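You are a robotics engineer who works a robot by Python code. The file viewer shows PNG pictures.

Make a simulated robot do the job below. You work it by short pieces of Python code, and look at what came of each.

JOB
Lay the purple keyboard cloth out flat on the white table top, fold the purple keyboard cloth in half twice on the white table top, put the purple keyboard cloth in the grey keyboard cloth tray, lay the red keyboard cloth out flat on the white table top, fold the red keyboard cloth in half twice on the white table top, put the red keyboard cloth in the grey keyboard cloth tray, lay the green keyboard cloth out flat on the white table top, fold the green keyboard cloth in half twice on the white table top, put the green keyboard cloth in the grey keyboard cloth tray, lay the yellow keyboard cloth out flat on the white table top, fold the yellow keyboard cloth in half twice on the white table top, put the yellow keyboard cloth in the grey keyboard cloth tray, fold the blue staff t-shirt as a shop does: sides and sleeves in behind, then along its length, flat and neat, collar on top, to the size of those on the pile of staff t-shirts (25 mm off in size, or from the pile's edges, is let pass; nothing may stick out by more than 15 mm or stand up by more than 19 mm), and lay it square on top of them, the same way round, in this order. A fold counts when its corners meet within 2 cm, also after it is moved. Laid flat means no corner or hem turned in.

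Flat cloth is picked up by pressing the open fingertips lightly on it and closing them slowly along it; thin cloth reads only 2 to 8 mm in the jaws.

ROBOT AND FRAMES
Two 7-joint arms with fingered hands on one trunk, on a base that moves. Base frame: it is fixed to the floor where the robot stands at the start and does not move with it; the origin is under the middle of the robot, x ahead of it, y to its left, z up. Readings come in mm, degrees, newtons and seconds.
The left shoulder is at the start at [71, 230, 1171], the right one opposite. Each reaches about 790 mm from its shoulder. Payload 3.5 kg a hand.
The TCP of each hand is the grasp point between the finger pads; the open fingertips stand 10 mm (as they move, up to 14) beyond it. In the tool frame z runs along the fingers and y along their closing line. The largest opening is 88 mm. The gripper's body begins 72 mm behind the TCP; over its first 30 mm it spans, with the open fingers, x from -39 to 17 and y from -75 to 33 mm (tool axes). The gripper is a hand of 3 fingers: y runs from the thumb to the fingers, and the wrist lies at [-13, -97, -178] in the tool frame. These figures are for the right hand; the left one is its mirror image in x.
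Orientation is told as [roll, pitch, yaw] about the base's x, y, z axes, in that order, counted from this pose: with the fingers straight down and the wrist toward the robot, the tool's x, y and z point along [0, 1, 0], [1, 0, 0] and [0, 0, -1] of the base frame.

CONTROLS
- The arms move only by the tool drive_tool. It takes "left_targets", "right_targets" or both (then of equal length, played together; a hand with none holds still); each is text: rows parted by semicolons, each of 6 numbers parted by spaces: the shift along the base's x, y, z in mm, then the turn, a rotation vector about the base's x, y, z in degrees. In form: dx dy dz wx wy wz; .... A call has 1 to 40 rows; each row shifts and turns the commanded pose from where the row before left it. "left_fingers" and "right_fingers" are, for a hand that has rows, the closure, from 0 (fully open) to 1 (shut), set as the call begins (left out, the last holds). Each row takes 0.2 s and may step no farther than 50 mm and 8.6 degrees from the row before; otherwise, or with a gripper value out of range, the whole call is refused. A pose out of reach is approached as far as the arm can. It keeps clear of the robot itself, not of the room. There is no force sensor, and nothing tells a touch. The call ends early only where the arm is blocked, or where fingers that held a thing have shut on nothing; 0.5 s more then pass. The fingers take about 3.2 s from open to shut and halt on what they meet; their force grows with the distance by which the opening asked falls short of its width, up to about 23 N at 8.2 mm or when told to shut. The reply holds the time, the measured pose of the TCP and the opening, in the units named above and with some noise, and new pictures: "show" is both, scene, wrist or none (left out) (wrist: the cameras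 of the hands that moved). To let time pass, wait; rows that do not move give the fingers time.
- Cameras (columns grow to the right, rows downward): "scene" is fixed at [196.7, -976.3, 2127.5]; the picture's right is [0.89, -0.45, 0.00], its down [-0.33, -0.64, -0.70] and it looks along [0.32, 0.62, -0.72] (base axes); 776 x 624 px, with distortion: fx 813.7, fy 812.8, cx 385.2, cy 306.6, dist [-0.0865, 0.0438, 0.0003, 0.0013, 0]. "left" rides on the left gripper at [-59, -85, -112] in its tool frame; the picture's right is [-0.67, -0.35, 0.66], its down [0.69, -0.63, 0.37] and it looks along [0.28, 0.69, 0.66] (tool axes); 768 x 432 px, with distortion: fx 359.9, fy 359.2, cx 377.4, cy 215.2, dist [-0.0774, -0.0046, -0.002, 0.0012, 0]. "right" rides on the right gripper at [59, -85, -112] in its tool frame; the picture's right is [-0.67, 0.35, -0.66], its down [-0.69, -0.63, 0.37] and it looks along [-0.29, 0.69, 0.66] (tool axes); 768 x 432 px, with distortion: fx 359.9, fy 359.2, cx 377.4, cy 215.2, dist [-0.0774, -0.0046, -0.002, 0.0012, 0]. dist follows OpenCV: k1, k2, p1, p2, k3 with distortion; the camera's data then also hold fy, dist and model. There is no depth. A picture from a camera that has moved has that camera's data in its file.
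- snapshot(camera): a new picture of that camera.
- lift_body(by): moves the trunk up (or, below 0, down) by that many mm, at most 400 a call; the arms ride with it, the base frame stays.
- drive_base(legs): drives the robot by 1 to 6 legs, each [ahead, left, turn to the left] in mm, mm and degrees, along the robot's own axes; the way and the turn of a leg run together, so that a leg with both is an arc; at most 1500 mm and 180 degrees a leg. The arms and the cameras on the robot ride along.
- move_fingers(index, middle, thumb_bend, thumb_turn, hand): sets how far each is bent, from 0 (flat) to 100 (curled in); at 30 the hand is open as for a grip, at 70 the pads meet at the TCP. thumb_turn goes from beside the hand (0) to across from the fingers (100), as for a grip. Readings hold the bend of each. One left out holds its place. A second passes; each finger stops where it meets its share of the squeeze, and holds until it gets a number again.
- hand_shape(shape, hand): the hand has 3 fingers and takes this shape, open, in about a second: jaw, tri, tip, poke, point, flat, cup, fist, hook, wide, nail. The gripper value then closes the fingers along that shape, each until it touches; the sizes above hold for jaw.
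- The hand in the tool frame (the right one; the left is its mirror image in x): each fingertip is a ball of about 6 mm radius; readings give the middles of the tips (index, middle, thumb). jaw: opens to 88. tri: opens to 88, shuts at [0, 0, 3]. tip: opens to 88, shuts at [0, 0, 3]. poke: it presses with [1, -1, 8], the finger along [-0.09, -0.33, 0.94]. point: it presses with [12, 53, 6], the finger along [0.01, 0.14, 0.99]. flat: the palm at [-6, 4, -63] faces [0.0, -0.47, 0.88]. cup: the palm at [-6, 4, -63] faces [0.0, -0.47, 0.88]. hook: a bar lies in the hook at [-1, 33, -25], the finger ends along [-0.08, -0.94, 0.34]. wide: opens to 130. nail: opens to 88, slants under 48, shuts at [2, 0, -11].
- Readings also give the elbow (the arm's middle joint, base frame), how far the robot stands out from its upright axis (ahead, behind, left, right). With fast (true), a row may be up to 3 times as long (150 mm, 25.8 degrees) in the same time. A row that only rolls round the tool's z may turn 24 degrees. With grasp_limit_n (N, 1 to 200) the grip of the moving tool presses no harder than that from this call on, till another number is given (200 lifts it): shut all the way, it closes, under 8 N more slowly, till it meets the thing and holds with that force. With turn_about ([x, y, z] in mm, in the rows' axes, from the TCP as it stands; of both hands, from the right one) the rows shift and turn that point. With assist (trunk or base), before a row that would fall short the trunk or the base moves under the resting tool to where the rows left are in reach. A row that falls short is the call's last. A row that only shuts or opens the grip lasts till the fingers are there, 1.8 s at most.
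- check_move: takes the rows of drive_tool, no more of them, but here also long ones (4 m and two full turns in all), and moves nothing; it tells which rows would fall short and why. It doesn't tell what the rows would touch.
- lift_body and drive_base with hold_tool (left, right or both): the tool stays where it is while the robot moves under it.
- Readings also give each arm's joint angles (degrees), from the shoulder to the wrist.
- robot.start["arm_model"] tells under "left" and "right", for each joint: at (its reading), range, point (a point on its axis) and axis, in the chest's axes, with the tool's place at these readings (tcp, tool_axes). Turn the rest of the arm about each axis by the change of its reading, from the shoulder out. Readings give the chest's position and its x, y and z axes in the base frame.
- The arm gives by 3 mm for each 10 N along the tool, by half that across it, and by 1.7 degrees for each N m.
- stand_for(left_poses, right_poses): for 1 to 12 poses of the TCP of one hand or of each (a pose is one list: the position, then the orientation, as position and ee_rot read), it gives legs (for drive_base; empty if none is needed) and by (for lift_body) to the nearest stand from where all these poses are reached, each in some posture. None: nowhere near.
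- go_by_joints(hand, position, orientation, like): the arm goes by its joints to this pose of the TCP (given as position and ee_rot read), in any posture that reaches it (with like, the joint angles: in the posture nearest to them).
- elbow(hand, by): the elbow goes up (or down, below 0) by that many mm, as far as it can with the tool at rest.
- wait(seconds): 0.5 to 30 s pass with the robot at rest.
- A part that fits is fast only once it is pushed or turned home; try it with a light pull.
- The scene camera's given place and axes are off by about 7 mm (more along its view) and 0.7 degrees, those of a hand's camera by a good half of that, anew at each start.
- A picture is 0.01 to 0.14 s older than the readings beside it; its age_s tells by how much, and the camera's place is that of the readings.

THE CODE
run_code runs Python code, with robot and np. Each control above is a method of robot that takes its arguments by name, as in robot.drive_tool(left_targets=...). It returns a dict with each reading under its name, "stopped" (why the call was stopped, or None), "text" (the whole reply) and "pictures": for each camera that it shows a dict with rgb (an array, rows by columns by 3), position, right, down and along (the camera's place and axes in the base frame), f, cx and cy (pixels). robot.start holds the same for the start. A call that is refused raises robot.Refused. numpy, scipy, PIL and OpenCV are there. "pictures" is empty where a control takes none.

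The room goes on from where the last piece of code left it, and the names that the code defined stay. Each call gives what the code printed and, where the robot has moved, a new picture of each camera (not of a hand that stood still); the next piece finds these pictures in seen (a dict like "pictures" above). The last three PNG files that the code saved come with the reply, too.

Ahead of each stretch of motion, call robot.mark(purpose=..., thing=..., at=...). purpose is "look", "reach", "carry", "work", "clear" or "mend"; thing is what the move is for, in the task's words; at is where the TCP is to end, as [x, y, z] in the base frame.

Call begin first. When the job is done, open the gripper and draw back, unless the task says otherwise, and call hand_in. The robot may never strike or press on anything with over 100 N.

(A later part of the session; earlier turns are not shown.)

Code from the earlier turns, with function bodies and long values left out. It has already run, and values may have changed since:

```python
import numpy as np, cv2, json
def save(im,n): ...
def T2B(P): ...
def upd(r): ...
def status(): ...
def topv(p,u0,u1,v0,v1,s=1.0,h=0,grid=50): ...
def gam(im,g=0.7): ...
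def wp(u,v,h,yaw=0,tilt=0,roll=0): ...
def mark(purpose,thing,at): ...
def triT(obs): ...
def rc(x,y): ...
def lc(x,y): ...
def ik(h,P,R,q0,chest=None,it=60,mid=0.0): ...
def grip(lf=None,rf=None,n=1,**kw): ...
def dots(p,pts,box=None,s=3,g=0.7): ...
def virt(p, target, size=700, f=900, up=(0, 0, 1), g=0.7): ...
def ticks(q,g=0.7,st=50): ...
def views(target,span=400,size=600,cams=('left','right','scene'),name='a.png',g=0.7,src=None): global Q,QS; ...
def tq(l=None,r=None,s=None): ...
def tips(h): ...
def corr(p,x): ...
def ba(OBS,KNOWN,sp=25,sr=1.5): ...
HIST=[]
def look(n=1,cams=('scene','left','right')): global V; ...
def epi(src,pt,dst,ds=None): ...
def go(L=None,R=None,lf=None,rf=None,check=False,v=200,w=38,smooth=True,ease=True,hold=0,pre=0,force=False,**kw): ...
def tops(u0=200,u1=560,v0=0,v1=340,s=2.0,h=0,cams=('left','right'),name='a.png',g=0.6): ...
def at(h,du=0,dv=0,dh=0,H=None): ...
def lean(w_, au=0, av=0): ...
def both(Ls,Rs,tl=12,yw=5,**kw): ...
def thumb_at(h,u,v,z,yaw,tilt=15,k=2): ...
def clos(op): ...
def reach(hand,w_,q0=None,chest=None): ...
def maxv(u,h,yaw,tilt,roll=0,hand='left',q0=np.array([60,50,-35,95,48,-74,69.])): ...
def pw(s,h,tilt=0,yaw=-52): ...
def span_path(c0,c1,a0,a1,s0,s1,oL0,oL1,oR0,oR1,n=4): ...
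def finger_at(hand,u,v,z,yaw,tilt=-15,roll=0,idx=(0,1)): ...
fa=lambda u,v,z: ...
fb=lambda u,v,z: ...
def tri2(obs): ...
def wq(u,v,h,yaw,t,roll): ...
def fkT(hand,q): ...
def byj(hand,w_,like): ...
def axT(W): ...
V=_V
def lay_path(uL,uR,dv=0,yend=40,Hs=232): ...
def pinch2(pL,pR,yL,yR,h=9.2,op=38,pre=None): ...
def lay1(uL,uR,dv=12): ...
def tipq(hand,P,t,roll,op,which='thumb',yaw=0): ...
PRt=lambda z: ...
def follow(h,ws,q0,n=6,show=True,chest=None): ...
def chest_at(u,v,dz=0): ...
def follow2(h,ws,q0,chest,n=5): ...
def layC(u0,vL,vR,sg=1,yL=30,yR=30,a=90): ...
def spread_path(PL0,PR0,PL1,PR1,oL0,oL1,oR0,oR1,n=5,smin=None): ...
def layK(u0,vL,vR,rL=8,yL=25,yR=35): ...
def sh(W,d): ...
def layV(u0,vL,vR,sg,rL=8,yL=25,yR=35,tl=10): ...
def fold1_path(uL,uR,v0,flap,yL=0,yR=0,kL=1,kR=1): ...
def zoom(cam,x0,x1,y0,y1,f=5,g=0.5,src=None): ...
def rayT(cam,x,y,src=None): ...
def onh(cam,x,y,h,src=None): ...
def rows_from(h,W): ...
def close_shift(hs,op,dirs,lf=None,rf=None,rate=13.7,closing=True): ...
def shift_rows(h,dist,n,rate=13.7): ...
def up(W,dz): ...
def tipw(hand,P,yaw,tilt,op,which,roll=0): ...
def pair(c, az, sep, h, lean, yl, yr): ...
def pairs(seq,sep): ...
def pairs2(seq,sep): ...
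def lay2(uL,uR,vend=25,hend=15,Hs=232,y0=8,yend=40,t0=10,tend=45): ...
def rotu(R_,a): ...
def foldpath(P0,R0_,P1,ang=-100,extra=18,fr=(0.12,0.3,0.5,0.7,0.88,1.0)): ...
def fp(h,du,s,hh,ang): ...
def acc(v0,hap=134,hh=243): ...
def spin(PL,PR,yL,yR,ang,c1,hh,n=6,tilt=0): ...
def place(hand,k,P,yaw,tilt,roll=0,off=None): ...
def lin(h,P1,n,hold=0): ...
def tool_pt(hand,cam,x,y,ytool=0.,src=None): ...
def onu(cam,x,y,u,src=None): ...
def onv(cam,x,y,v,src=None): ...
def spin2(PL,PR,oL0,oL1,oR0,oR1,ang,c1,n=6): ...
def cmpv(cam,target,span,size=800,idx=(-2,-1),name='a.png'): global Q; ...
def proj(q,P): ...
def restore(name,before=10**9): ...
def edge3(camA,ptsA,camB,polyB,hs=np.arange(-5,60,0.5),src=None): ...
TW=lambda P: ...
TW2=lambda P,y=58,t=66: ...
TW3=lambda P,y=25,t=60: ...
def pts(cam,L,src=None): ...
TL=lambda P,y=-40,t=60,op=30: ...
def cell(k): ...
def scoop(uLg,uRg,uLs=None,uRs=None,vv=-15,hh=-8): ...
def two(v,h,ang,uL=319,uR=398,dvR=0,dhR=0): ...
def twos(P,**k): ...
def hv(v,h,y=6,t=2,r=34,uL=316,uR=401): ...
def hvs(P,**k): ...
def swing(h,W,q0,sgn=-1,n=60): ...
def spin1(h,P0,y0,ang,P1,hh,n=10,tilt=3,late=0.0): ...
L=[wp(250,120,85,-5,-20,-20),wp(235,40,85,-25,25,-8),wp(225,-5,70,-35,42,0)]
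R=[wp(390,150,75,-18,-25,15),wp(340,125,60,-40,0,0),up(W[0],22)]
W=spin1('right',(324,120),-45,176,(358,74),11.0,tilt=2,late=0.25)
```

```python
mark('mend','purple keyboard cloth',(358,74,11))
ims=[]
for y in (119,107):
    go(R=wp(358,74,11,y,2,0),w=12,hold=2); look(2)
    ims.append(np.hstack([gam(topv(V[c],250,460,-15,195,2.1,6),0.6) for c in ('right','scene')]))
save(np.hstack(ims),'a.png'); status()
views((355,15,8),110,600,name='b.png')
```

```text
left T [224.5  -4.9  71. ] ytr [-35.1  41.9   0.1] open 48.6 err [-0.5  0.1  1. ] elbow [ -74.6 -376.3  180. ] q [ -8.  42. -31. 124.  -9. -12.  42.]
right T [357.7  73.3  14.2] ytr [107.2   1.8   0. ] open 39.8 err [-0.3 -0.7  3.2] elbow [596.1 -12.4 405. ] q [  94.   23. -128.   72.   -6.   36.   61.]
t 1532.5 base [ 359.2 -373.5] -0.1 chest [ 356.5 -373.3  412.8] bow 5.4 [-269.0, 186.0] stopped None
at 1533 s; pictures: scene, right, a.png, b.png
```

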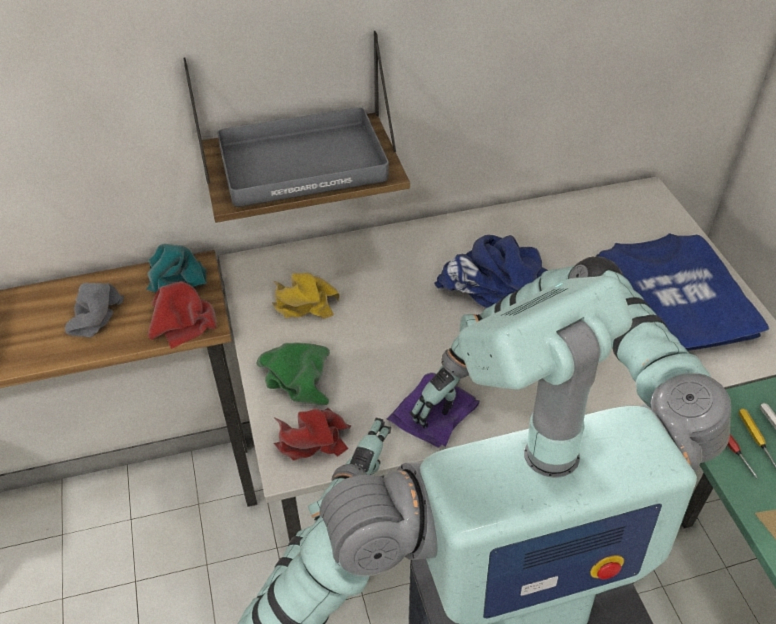

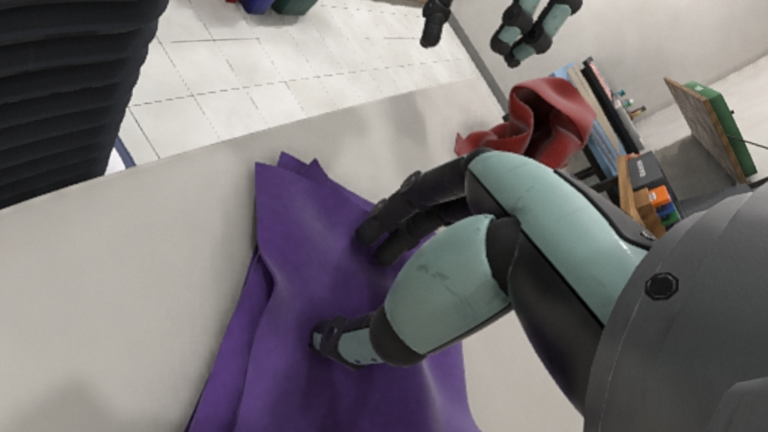

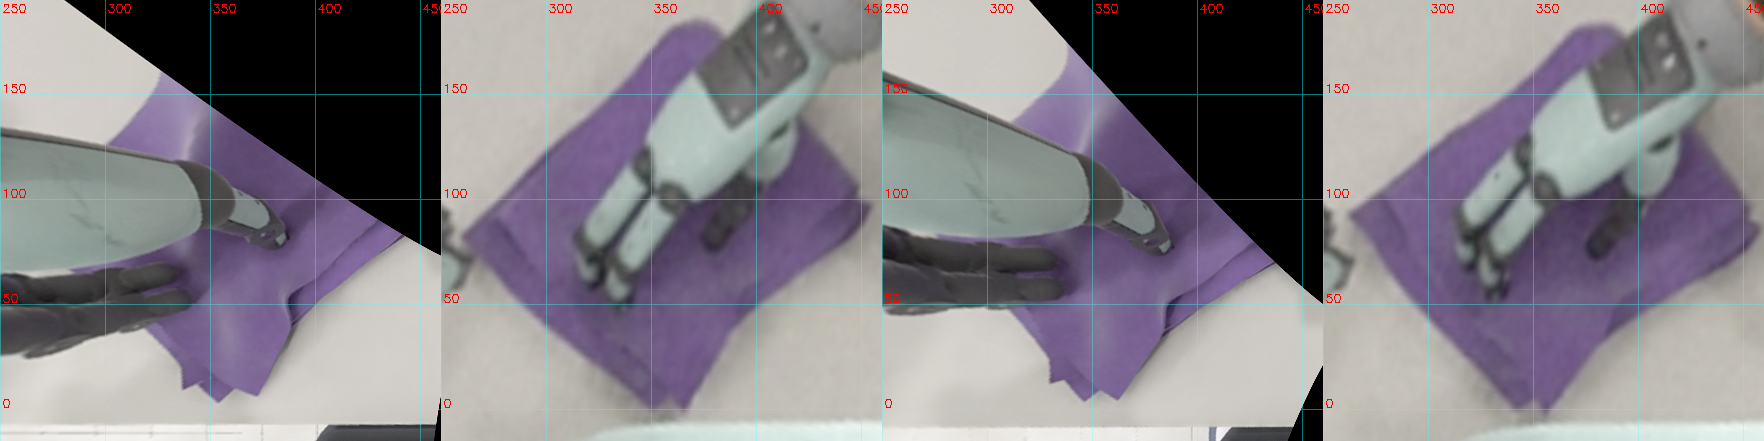

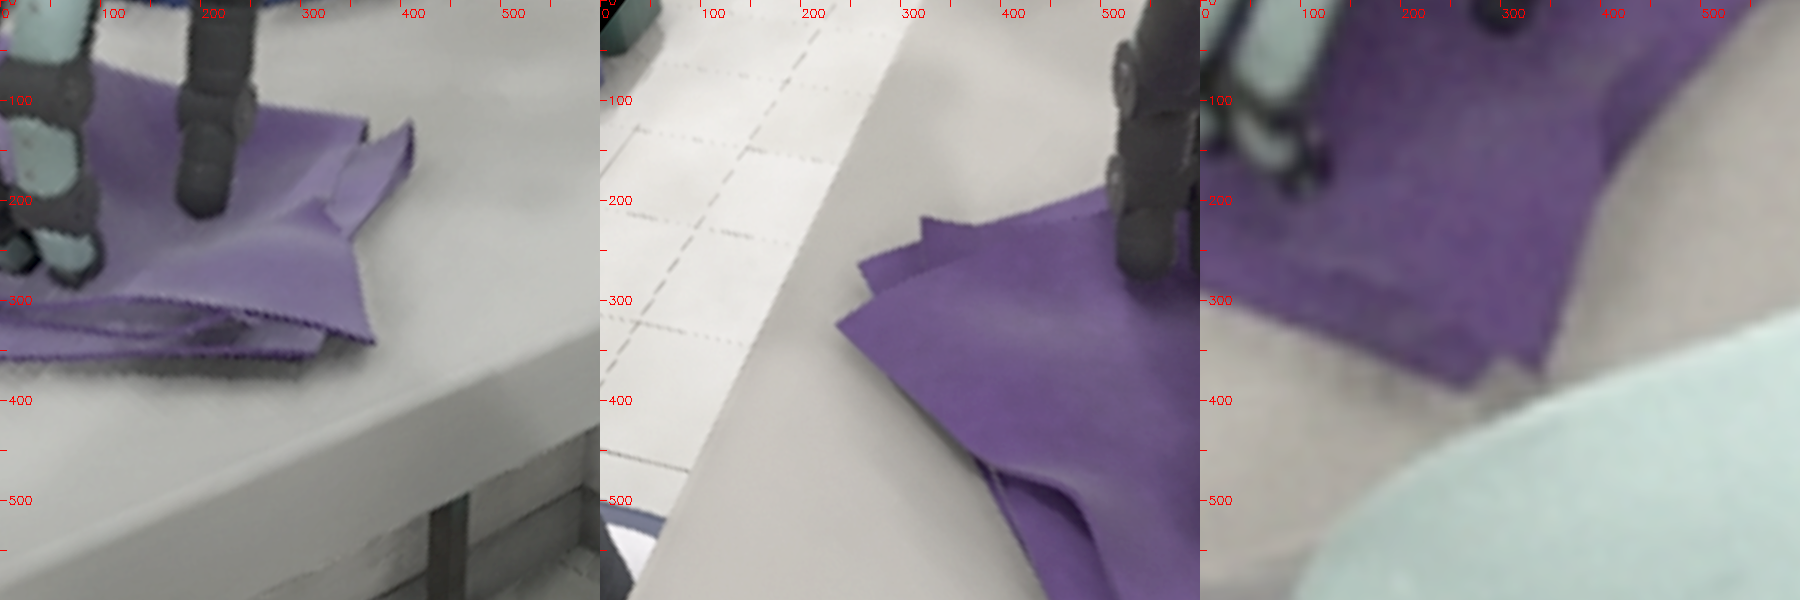

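```python
status()
look(3)
tops(200,520,-60,240,4,6,cams=['scene','left','right'],name='a.png')
```

```text
left T [224.5  -4.9  71. ] ytr [-35.1  41.9   0.1] open 48.6 err [-0.5  0.1  1. ] elbow [ -74.6 -376.3  180. ] q [ -8.  42. -31. 124.  -9. -12.  42.]
right T [357.7  73.3  14.2] ytr [107.2   1.8   0. ] open 39.8 err [-0.3 -0.7  3.2] elbow [596.1 -12.4 405. ] q [  94.   23. -128.   72.   -6.   36.   61.]
t 1532.5 base [ 359.2 -373.5] -0.1 chest [ 356.5 -373.3  412.8] bow 5.4 [-269.0, 186.0] stopped None
at 1533 s; pictures: none, as the robot has not moved
```

```python
tops(200,520,-60,240,2.5,6,cams=['left','right'],name='a.png')
save(V['scene']['rgb'],'b.png') if False else None
from PIL import Image
Image.fromarray(V['scene']['rgb']).resize((1552,1248),Image.LANCZOS).save('b.png')
Image.fromarray(np.vstack([V['left']['rgb'],V['right']['rgb']])).resize((1152,1296),Image.LANCZOS).save('c.png')
```

```text
at 1533 s; pictures: a.png, b.png, c.png
```

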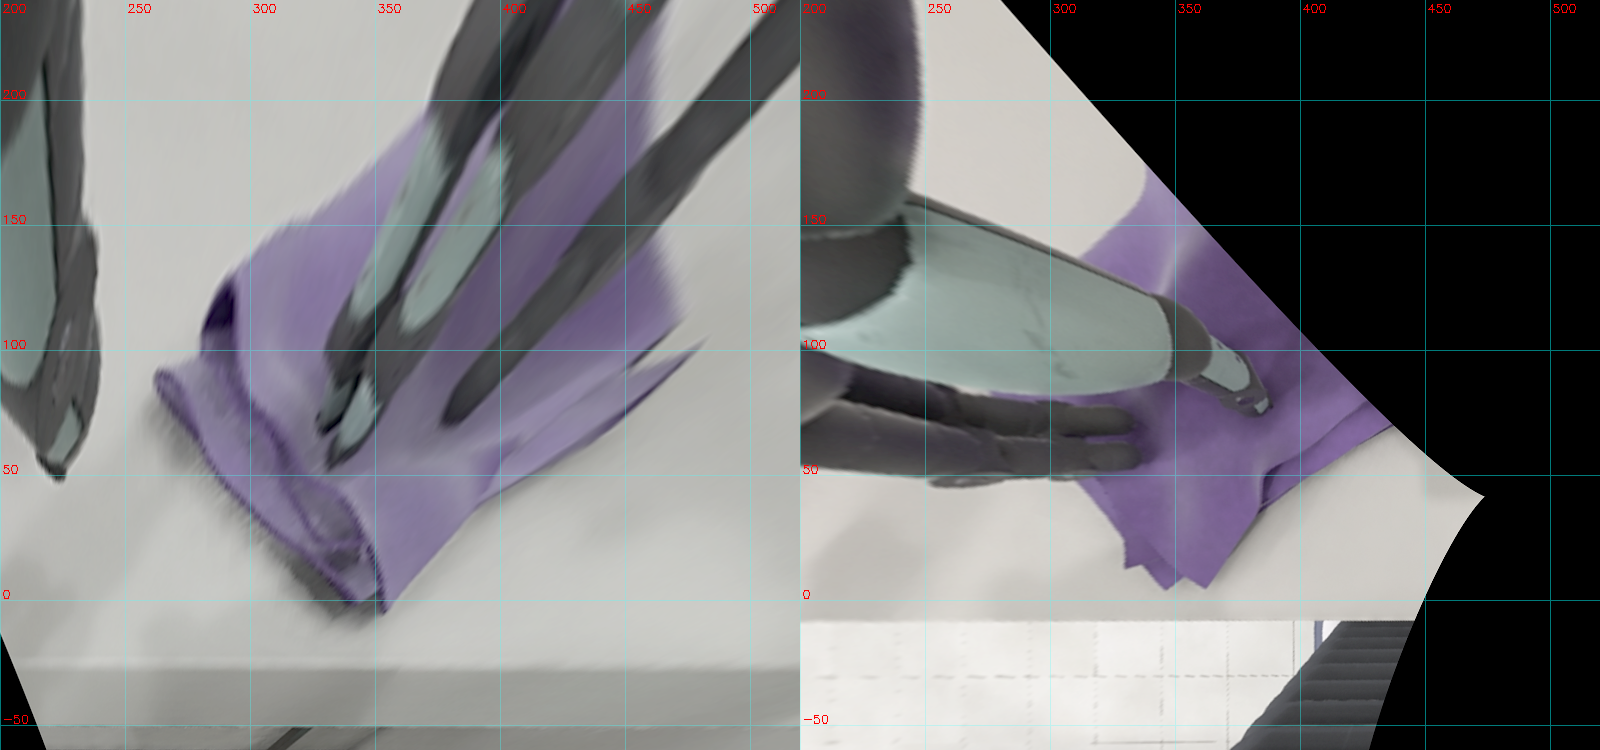

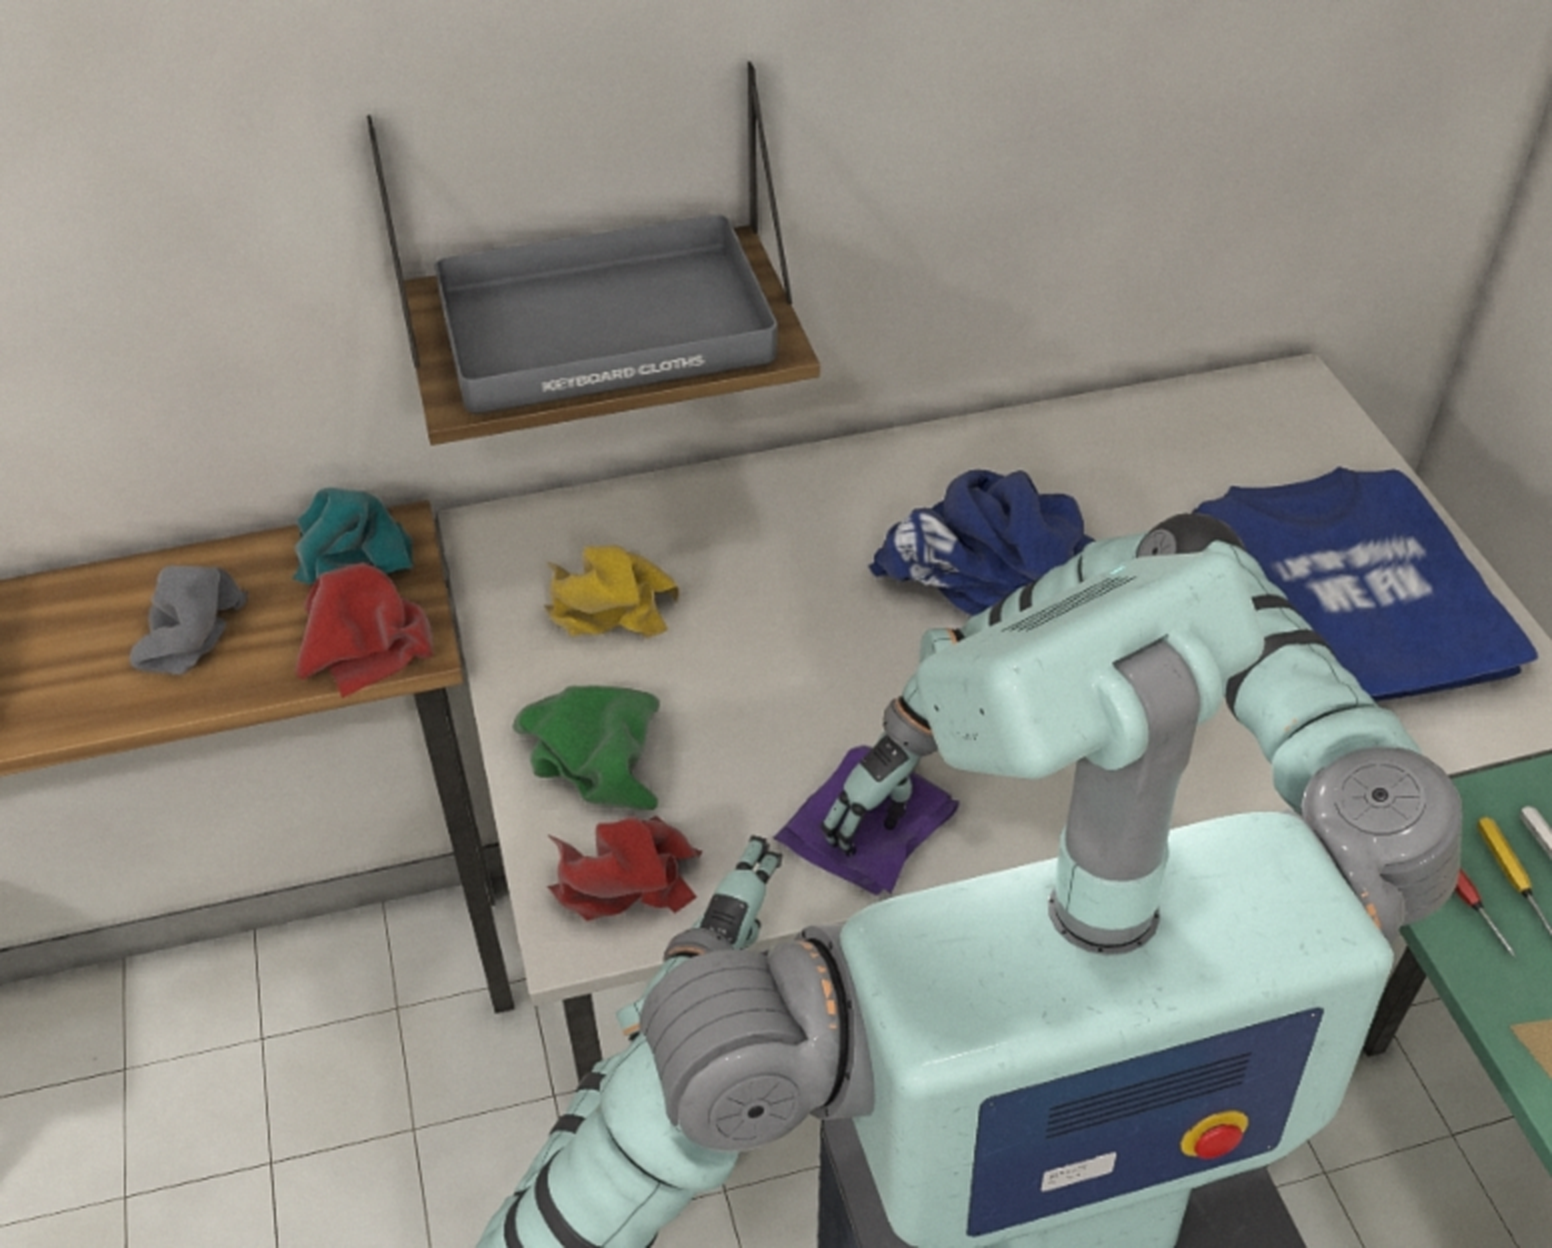

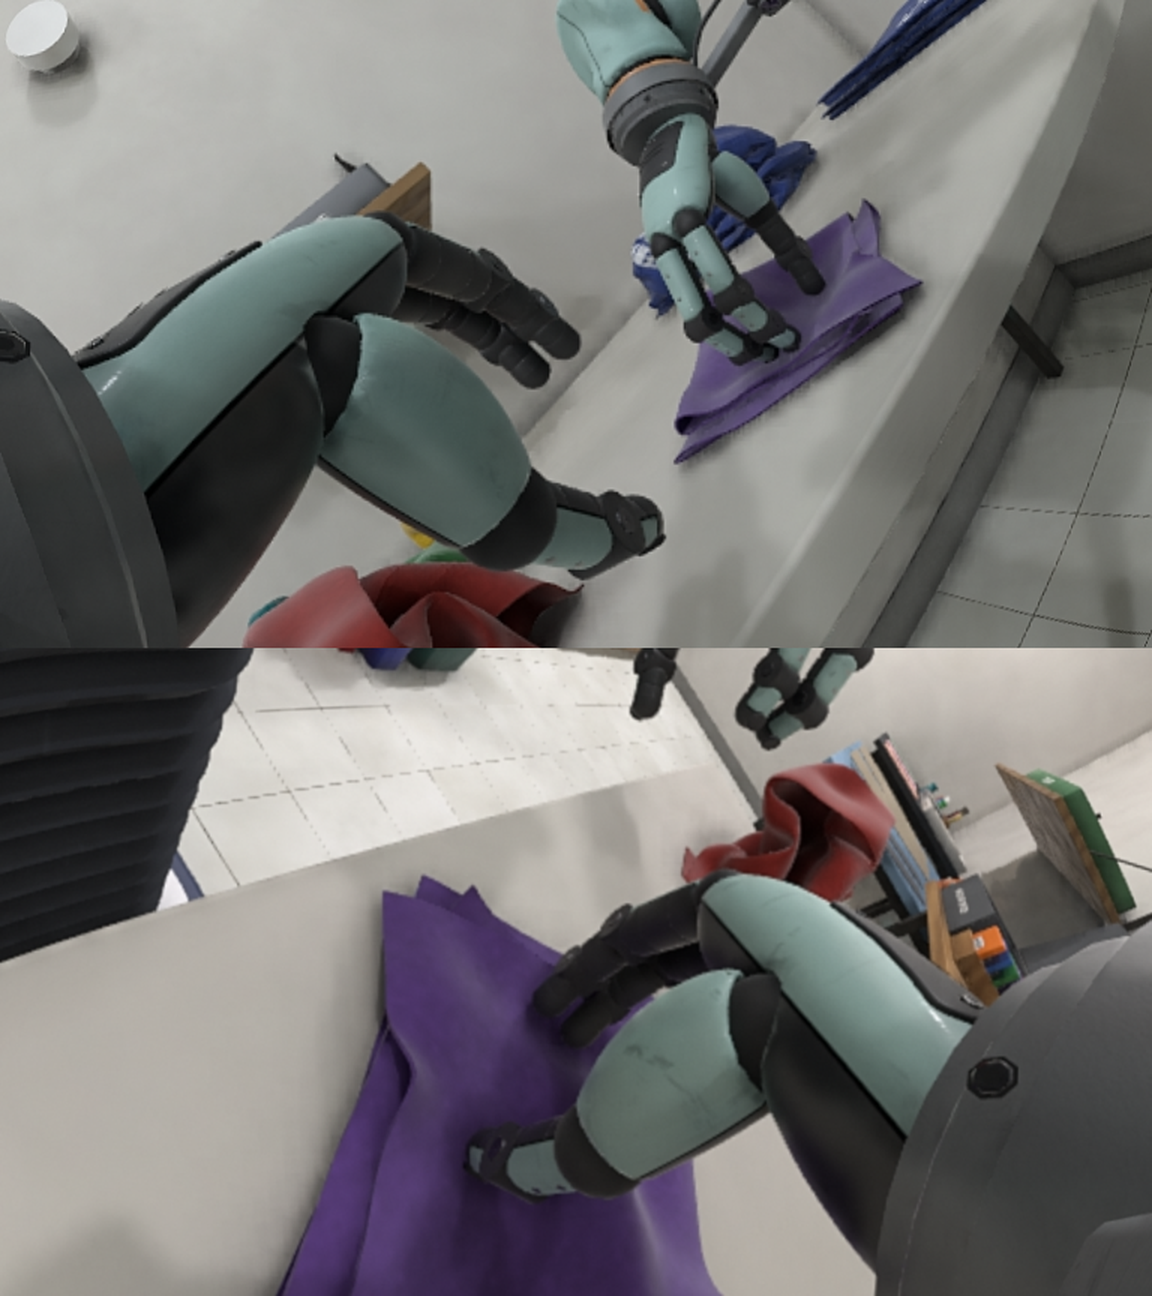

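```python
import time
look(6)
views((340,20,6),130,850,cams=('left','right'),name='a.png')
views((300,70,6),170,850,cams=('left','scene'),name='b.png')
for n in ['spin','spin1','scoop','go','hv','hvs','two','fp','lay2','spread_path','acc']:
    pass
print(len(HIST) if 'HIST' in globals() else None)
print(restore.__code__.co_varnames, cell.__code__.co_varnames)
```

```text
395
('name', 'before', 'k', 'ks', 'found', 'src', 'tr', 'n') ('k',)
at 1533 s; pictures: a.png, b.png
```

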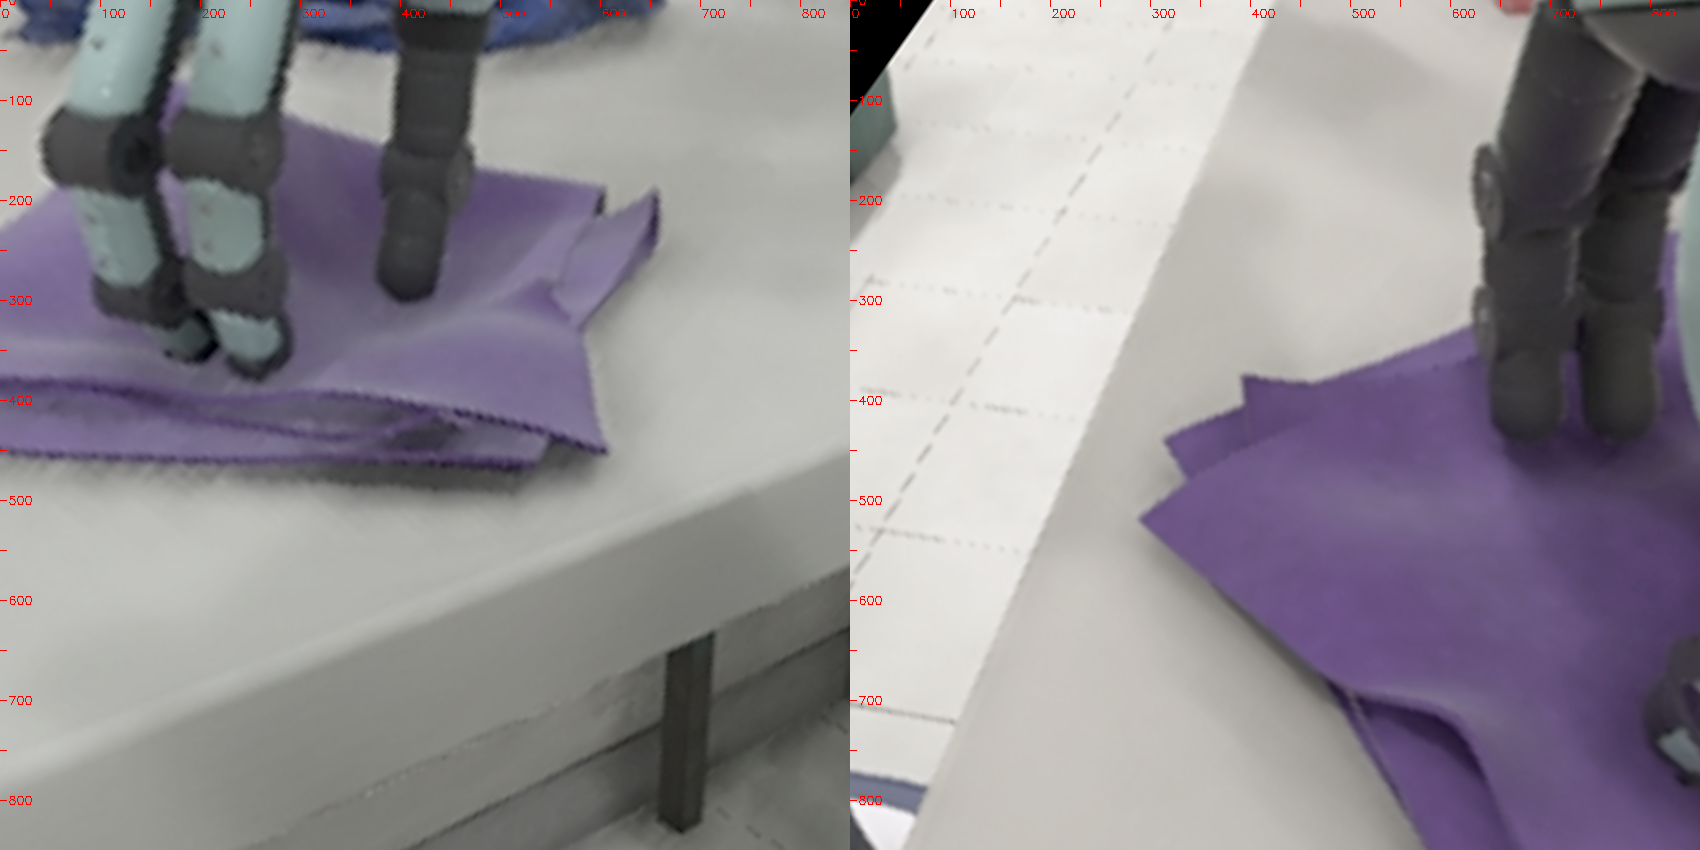

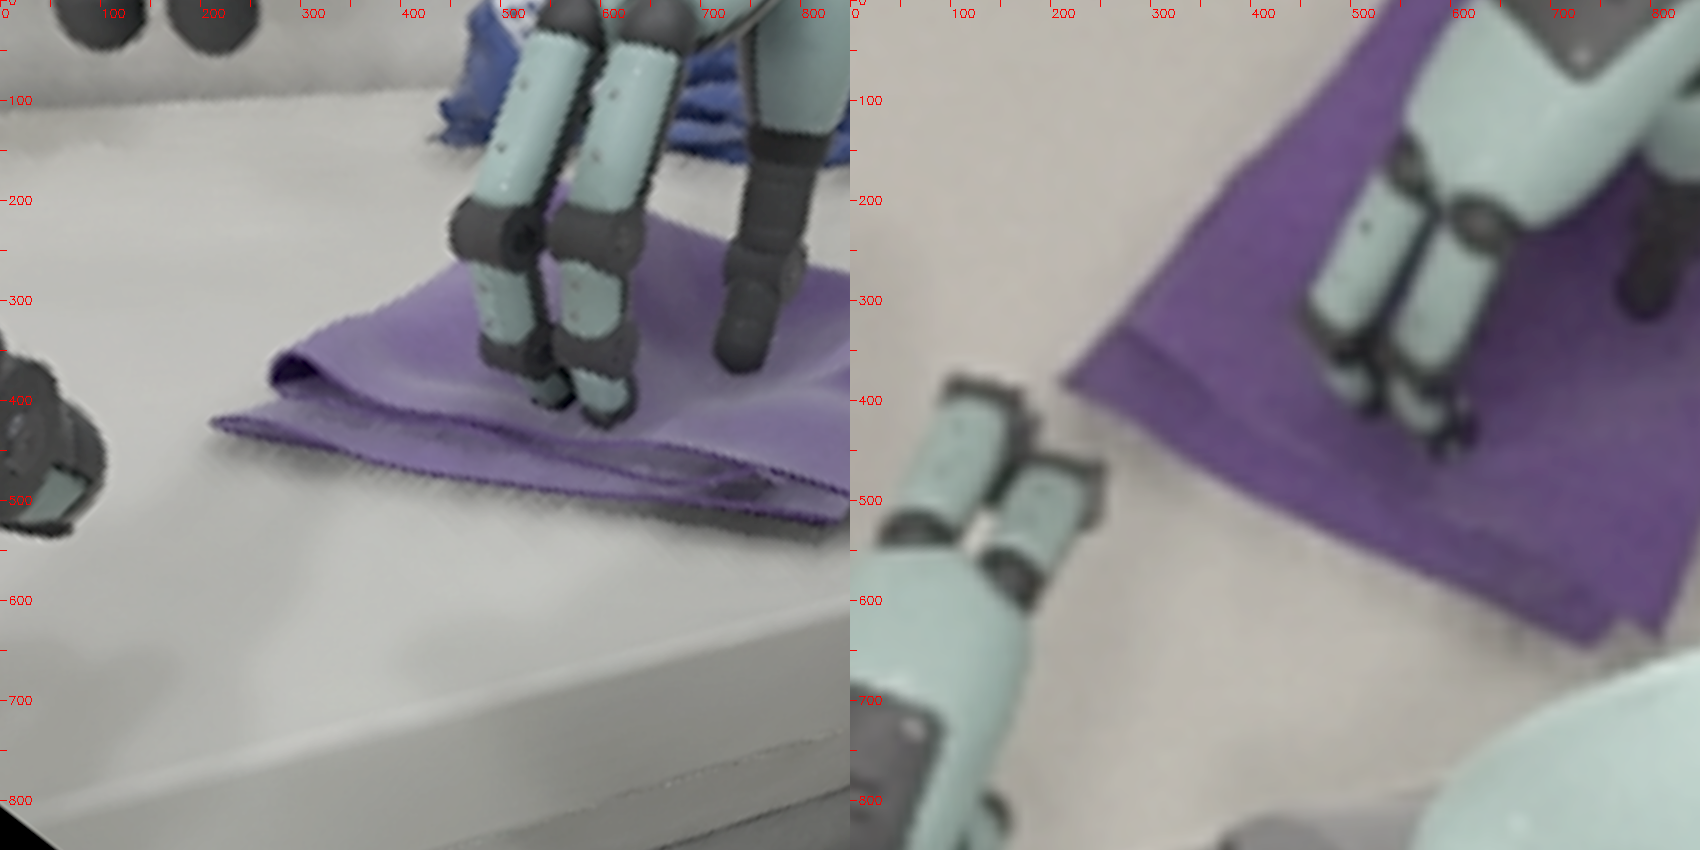

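```python
import ast
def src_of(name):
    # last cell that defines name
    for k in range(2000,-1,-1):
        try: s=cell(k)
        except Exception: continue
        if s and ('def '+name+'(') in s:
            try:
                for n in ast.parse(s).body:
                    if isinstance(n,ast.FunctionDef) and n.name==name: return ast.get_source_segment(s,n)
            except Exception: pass
for n in ['spin','spin1','scoop','go','hv','hvs','two','fp','lay2','spread_path','acc','tq','play','place','tipw','shift_rows','triT','pts','views']:
    print(src_of(n)); print()
```

```text
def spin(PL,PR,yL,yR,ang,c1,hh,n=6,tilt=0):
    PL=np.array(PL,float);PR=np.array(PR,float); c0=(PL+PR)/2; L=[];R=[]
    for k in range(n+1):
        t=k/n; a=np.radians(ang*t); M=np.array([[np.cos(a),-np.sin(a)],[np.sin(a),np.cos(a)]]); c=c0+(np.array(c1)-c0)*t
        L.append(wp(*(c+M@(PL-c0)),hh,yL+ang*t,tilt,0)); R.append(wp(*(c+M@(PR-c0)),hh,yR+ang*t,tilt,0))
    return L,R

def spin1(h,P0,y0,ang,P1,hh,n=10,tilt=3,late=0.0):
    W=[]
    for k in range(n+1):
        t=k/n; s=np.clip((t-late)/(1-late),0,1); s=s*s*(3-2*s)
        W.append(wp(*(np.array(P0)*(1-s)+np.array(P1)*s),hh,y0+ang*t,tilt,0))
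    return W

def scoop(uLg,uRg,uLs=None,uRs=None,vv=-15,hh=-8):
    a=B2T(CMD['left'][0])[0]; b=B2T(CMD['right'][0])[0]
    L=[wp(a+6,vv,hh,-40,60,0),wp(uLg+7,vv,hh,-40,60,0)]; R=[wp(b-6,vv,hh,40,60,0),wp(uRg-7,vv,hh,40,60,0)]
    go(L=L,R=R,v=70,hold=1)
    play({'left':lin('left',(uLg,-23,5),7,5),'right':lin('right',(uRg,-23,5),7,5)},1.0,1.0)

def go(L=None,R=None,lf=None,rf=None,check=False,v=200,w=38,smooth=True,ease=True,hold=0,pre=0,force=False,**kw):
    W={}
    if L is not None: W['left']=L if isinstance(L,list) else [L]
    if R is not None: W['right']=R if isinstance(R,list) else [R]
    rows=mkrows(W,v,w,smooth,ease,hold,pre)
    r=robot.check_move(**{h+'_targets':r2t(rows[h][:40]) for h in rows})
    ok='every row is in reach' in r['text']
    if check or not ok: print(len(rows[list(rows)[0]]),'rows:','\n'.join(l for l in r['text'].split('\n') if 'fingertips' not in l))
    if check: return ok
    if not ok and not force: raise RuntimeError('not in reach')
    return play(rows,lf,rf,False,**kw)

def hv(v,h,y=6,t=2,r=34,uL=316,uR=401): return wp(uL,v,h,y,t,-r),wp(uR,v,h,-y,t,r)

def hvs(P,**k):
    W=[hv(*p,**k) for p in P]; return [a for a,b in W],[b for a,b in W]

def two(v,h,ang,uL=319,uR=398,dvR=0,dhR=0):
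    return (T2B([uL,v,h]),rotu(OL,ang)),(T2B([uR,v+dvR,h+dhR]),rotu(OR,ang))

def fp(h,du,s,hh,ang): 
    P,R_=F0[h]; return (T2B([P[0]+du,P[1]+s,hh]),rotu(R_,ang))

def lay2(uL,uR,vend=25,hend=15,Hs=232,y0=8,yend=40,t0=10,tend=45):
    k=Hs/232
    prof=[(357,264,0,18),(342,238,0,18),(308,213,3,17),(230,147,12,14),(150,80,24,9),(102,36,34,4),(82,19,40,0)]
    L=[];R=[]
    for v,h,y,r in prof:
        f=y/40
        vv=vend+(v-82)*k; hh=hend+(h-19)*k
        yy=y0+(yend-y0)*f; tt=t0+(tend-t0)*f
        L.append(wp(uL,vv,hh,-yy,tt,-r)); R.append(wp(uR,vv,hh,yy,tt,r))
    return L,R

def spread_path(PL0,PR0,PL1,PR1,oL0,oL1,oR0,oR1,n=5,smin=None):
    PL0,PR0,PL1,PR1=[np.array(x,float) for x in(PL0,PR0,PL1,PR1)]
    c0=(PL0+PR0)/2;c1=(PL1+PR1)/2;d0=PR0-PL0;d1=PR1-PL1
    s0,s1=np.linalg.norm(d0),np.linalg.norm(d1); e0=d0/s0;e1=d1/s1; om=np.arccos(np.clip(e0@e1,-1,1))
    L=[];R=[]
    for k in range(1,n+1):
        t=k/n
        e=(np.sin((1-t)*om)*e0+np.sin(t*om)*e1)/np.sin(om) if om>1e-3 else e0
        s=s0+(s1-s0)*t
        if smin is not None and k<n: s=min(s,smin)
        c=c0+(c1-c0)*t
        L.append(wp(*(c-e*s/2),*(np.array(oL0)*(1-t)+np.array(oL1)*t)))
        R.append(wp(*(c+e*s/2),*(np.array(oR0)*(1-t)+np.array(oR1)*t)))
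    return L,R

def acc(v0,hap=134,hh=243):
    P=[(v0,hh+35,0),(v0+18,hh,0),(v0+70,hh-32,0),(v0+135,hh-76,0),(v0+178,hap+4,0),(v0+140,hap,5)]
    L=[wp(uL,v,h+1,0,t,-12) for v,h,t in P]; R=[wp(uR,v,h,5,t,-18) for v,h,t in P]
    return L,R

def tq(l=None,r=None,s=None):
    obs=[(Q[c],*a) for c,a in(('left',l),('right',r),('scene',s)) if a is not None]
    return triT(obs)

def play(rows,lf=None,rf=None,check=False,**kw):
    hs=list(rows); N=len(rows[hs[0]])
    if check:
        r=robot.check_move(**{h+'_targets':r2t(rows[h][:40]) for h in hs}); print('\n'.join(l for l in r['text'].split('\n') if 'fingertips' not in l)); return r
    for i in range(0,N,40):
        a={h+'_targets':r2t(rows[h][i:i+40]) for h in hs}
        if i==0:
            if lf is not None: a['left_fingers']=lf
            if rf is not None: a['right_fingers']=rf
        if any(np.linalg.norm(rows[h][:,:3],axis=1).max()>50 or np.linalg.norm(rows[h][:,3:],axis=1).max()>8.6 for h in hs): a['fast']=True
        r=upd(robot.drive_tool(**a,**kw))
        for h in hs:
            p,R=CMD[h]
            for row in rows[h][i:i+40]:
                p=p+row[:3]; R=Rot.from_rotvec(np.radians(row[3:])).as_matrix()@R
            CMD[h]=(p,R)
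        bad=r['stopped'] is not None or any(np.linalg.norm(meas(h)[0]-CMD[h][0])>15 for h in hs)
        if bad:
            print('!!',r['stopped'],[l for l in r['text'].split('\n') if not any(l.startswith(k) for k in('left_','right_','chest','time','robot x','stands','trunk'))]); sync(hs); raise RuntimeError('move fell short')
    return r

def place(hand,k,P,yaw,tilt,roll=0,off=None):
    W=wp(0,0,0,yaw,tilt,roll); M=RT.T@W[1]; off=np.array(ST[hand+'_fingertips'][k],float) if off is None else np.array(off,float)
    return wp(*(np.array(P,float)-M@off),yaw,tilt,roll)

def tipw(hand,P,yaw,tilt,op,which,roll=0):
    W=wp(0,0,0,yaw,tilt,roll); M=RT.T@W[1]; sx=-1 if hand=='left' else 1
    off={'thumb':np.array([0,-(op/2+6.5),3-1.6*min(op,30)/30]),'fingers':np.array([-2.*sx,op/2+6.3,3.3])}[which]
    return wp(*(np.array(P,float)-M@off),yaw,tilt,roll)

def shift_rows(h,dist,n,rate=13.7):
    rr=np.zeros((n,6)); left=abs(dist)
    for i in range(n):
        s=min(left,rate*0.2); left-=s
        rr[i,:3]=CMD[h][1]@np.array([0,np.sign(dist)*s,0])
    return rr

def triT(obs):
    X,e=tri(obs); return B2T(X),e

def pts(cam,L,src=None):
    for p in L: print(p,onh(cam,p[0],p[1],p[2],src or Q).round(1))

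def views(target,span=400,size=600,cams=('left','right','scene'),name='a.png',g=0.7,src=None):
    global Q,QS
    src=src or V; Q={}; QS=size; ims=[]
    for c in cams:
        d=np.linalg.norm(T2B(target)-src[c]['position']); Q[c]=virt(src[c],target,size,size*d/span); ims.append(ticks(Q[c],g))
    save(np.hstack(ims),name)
at 1533 s; pictures: none, as the robot has not moved
```

```python
mark('mend','purple keyboard cloth',(358,74,11))
ims=[]
def cornerviews(c,span=120,size=440):
    o=[]
    for cam in('left','right'):
        d=np.linalg.norm(T2B(c)-V[cam]['position']); o.append(ticks(virt(V[cam],c,size,size*d/span),0.7))
    return np.vstack(o)
y=107
ims.append(cornerviews((345,10,6)))
for k in range(2):
    go(R=[wp(358,74,11,y-15,2,0),wp(358,74,11,y-30,2,0)],w=30); y-=30
    look(3)
    a=np.radians(-22*(k+1)); d=np.array([-13,-64]); c=np.array([358,74])+np.array([[np.cos(a),-np.sin(a)],[np.sin(a),np.cos(a)]])@d
    ims.append(cornerviews((*c,6)))
save(np.hstack(ims),'b.png')
tops(220,480,-40,220,2.2,6,cams=['left','right','scene'],name='a.png')
status()
```

```text
left T [225.3  -5.4  70.7] ytr [-35.1  41.9   0.2] open 48.6 err [ 0.3 -0.4  0.7] elbow [ -73.5 -377.   180. ] q [ -8.  42. -31. 124.  -9. -12.  42.]
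right T [358.   72.5  13.9] ytr [47.1  1.7  0.2] open 40.4 err [ 0.  -1.5  2.9] elbow [646.6 -19.2 390. ] q [  87.   32. -116.   98.   28.  -34.   99.]
t 1535.9 base [ 359.2 -373.5] -0.1 chest [ 357.  -373.8  413.7] bow 5.4 [-269.0, 186.0] stopped None
at 1536 s; pictures: scene, right, b.png, a.png
```

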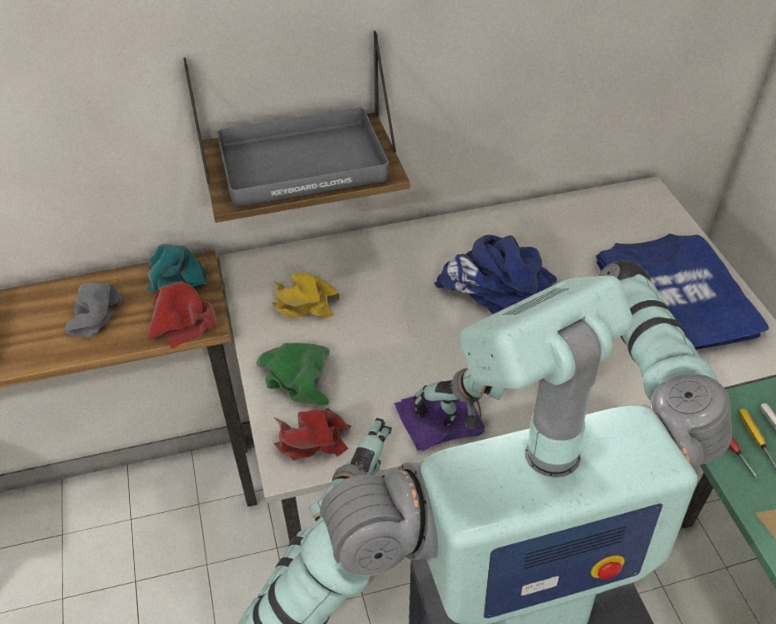

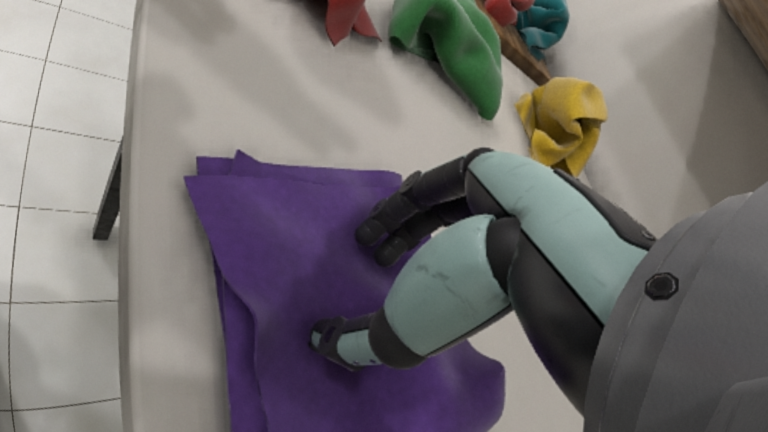

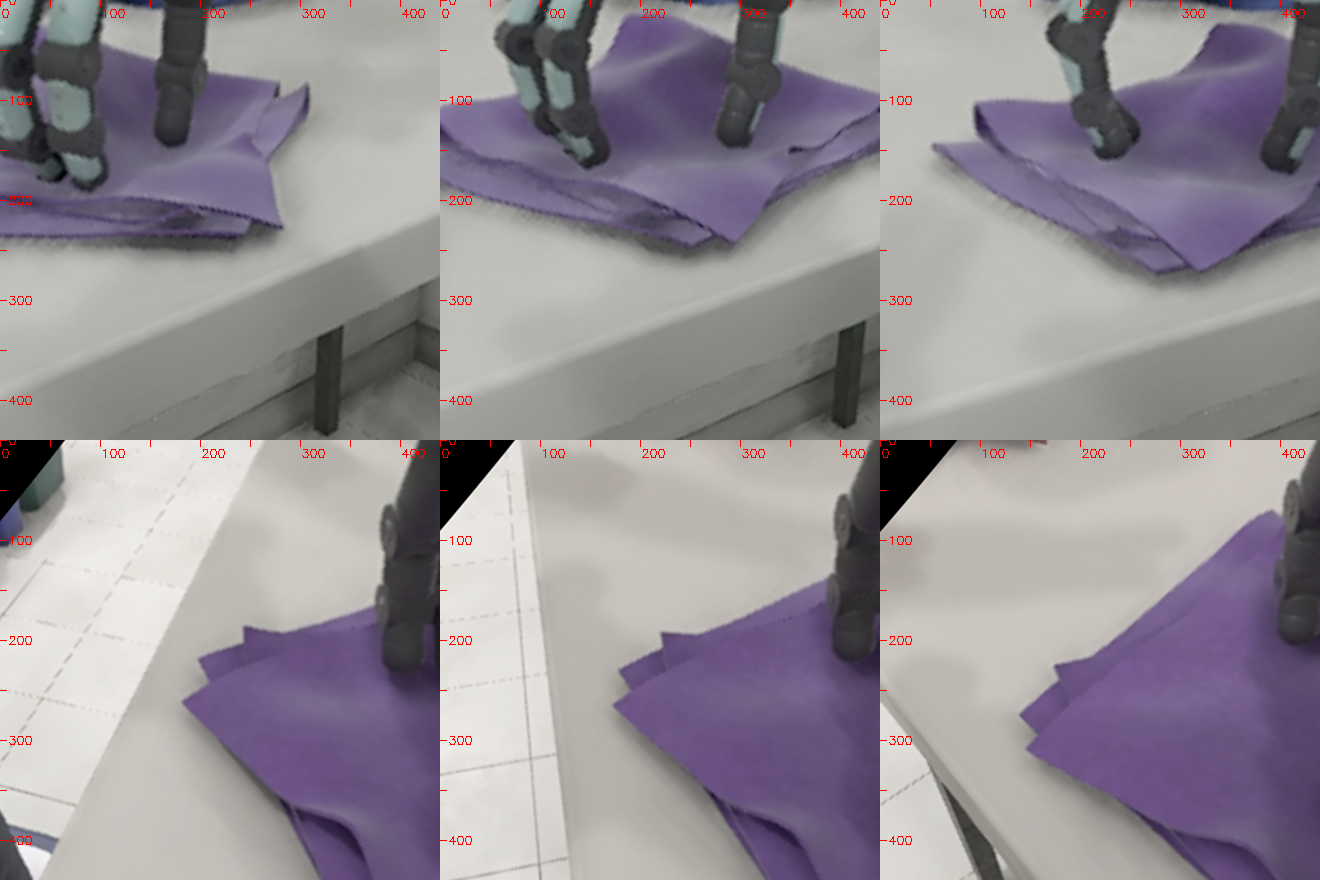

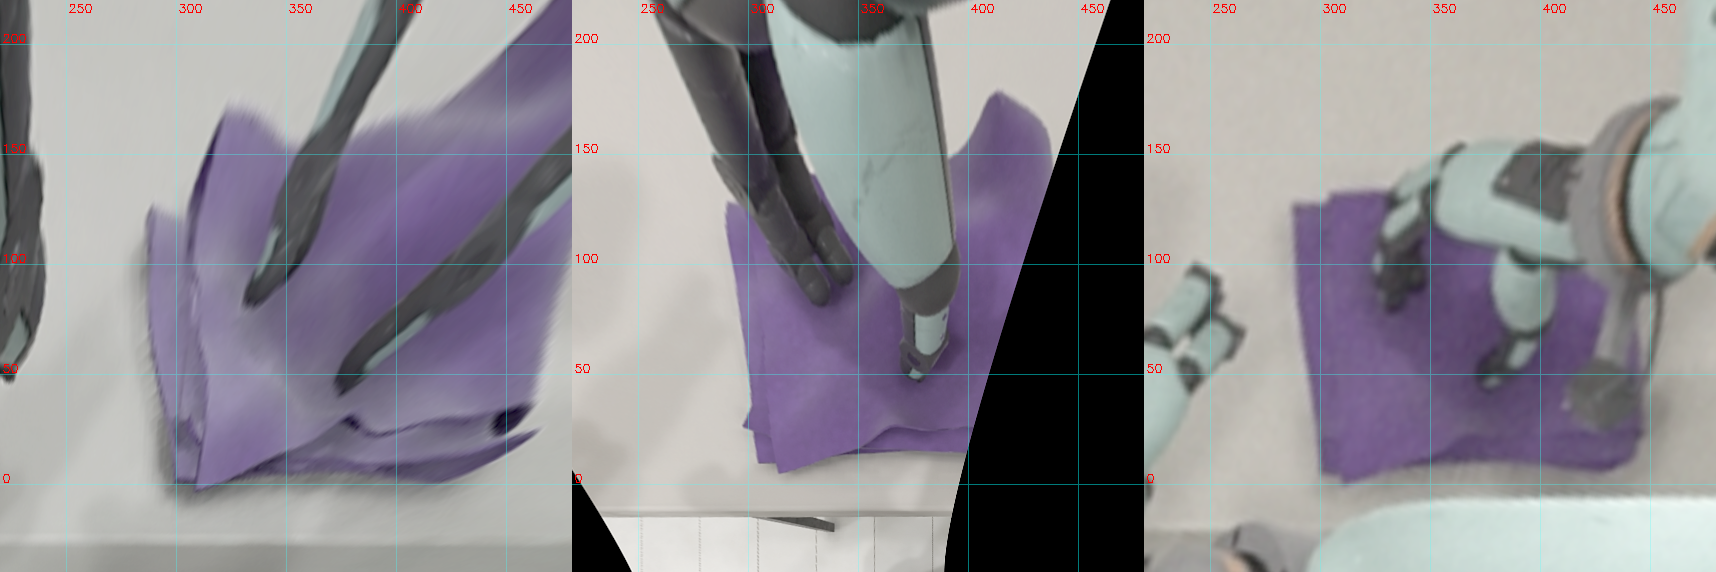

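```python
ims=[]
go(R=[wp(358,74,11,32,2,0),wp(358,74,11,17,2,0)],w=30)
look(3); ims.append(cornerviews((292,45,6)))
mark('clear','purple keyboard cloth',(358,74,45))
go(R=[wp(358,74,20,17,2,0),wp(358,74,45,17,2,0)],v=60,hold=2)
look(4); ims.append(cornerviews((292,45,6)))
save(np.hstack(ims),'b.png')
tops(220,480,-40,220,2.2,6,cams=['left','right','scene'],name='a.png')
views((292,45,6),110,800,cams=('left','right'),name='c.png')
status()
```

```text
left T [224.9  -5.1  70.7] ytr [-35.1  41.9   0.2] open 48.6 err [-0.1 -0.1  0.7] elbow [ -73.5 -377.   179. ] q [ -8.  42. -31. 124.  -9. -12.  42.]
right T [357.3  73.   46.6] ytr [17.2  1.9  0.1] open 40.3 err [-0.7 -1.   1.6] elbow [640.3 -18.5 382. ] q [  86.   30. -106.  105.   47.  -70.  125.]
t 1538.8 base [ 359.2 -373.5] -0.1 chest [ 356.6 -373.1  412.6] bow 5.4 [-269.0, 186.0] stopped None
at 1539 s; pictures: scene, right, b.png, a.png, c.png
```

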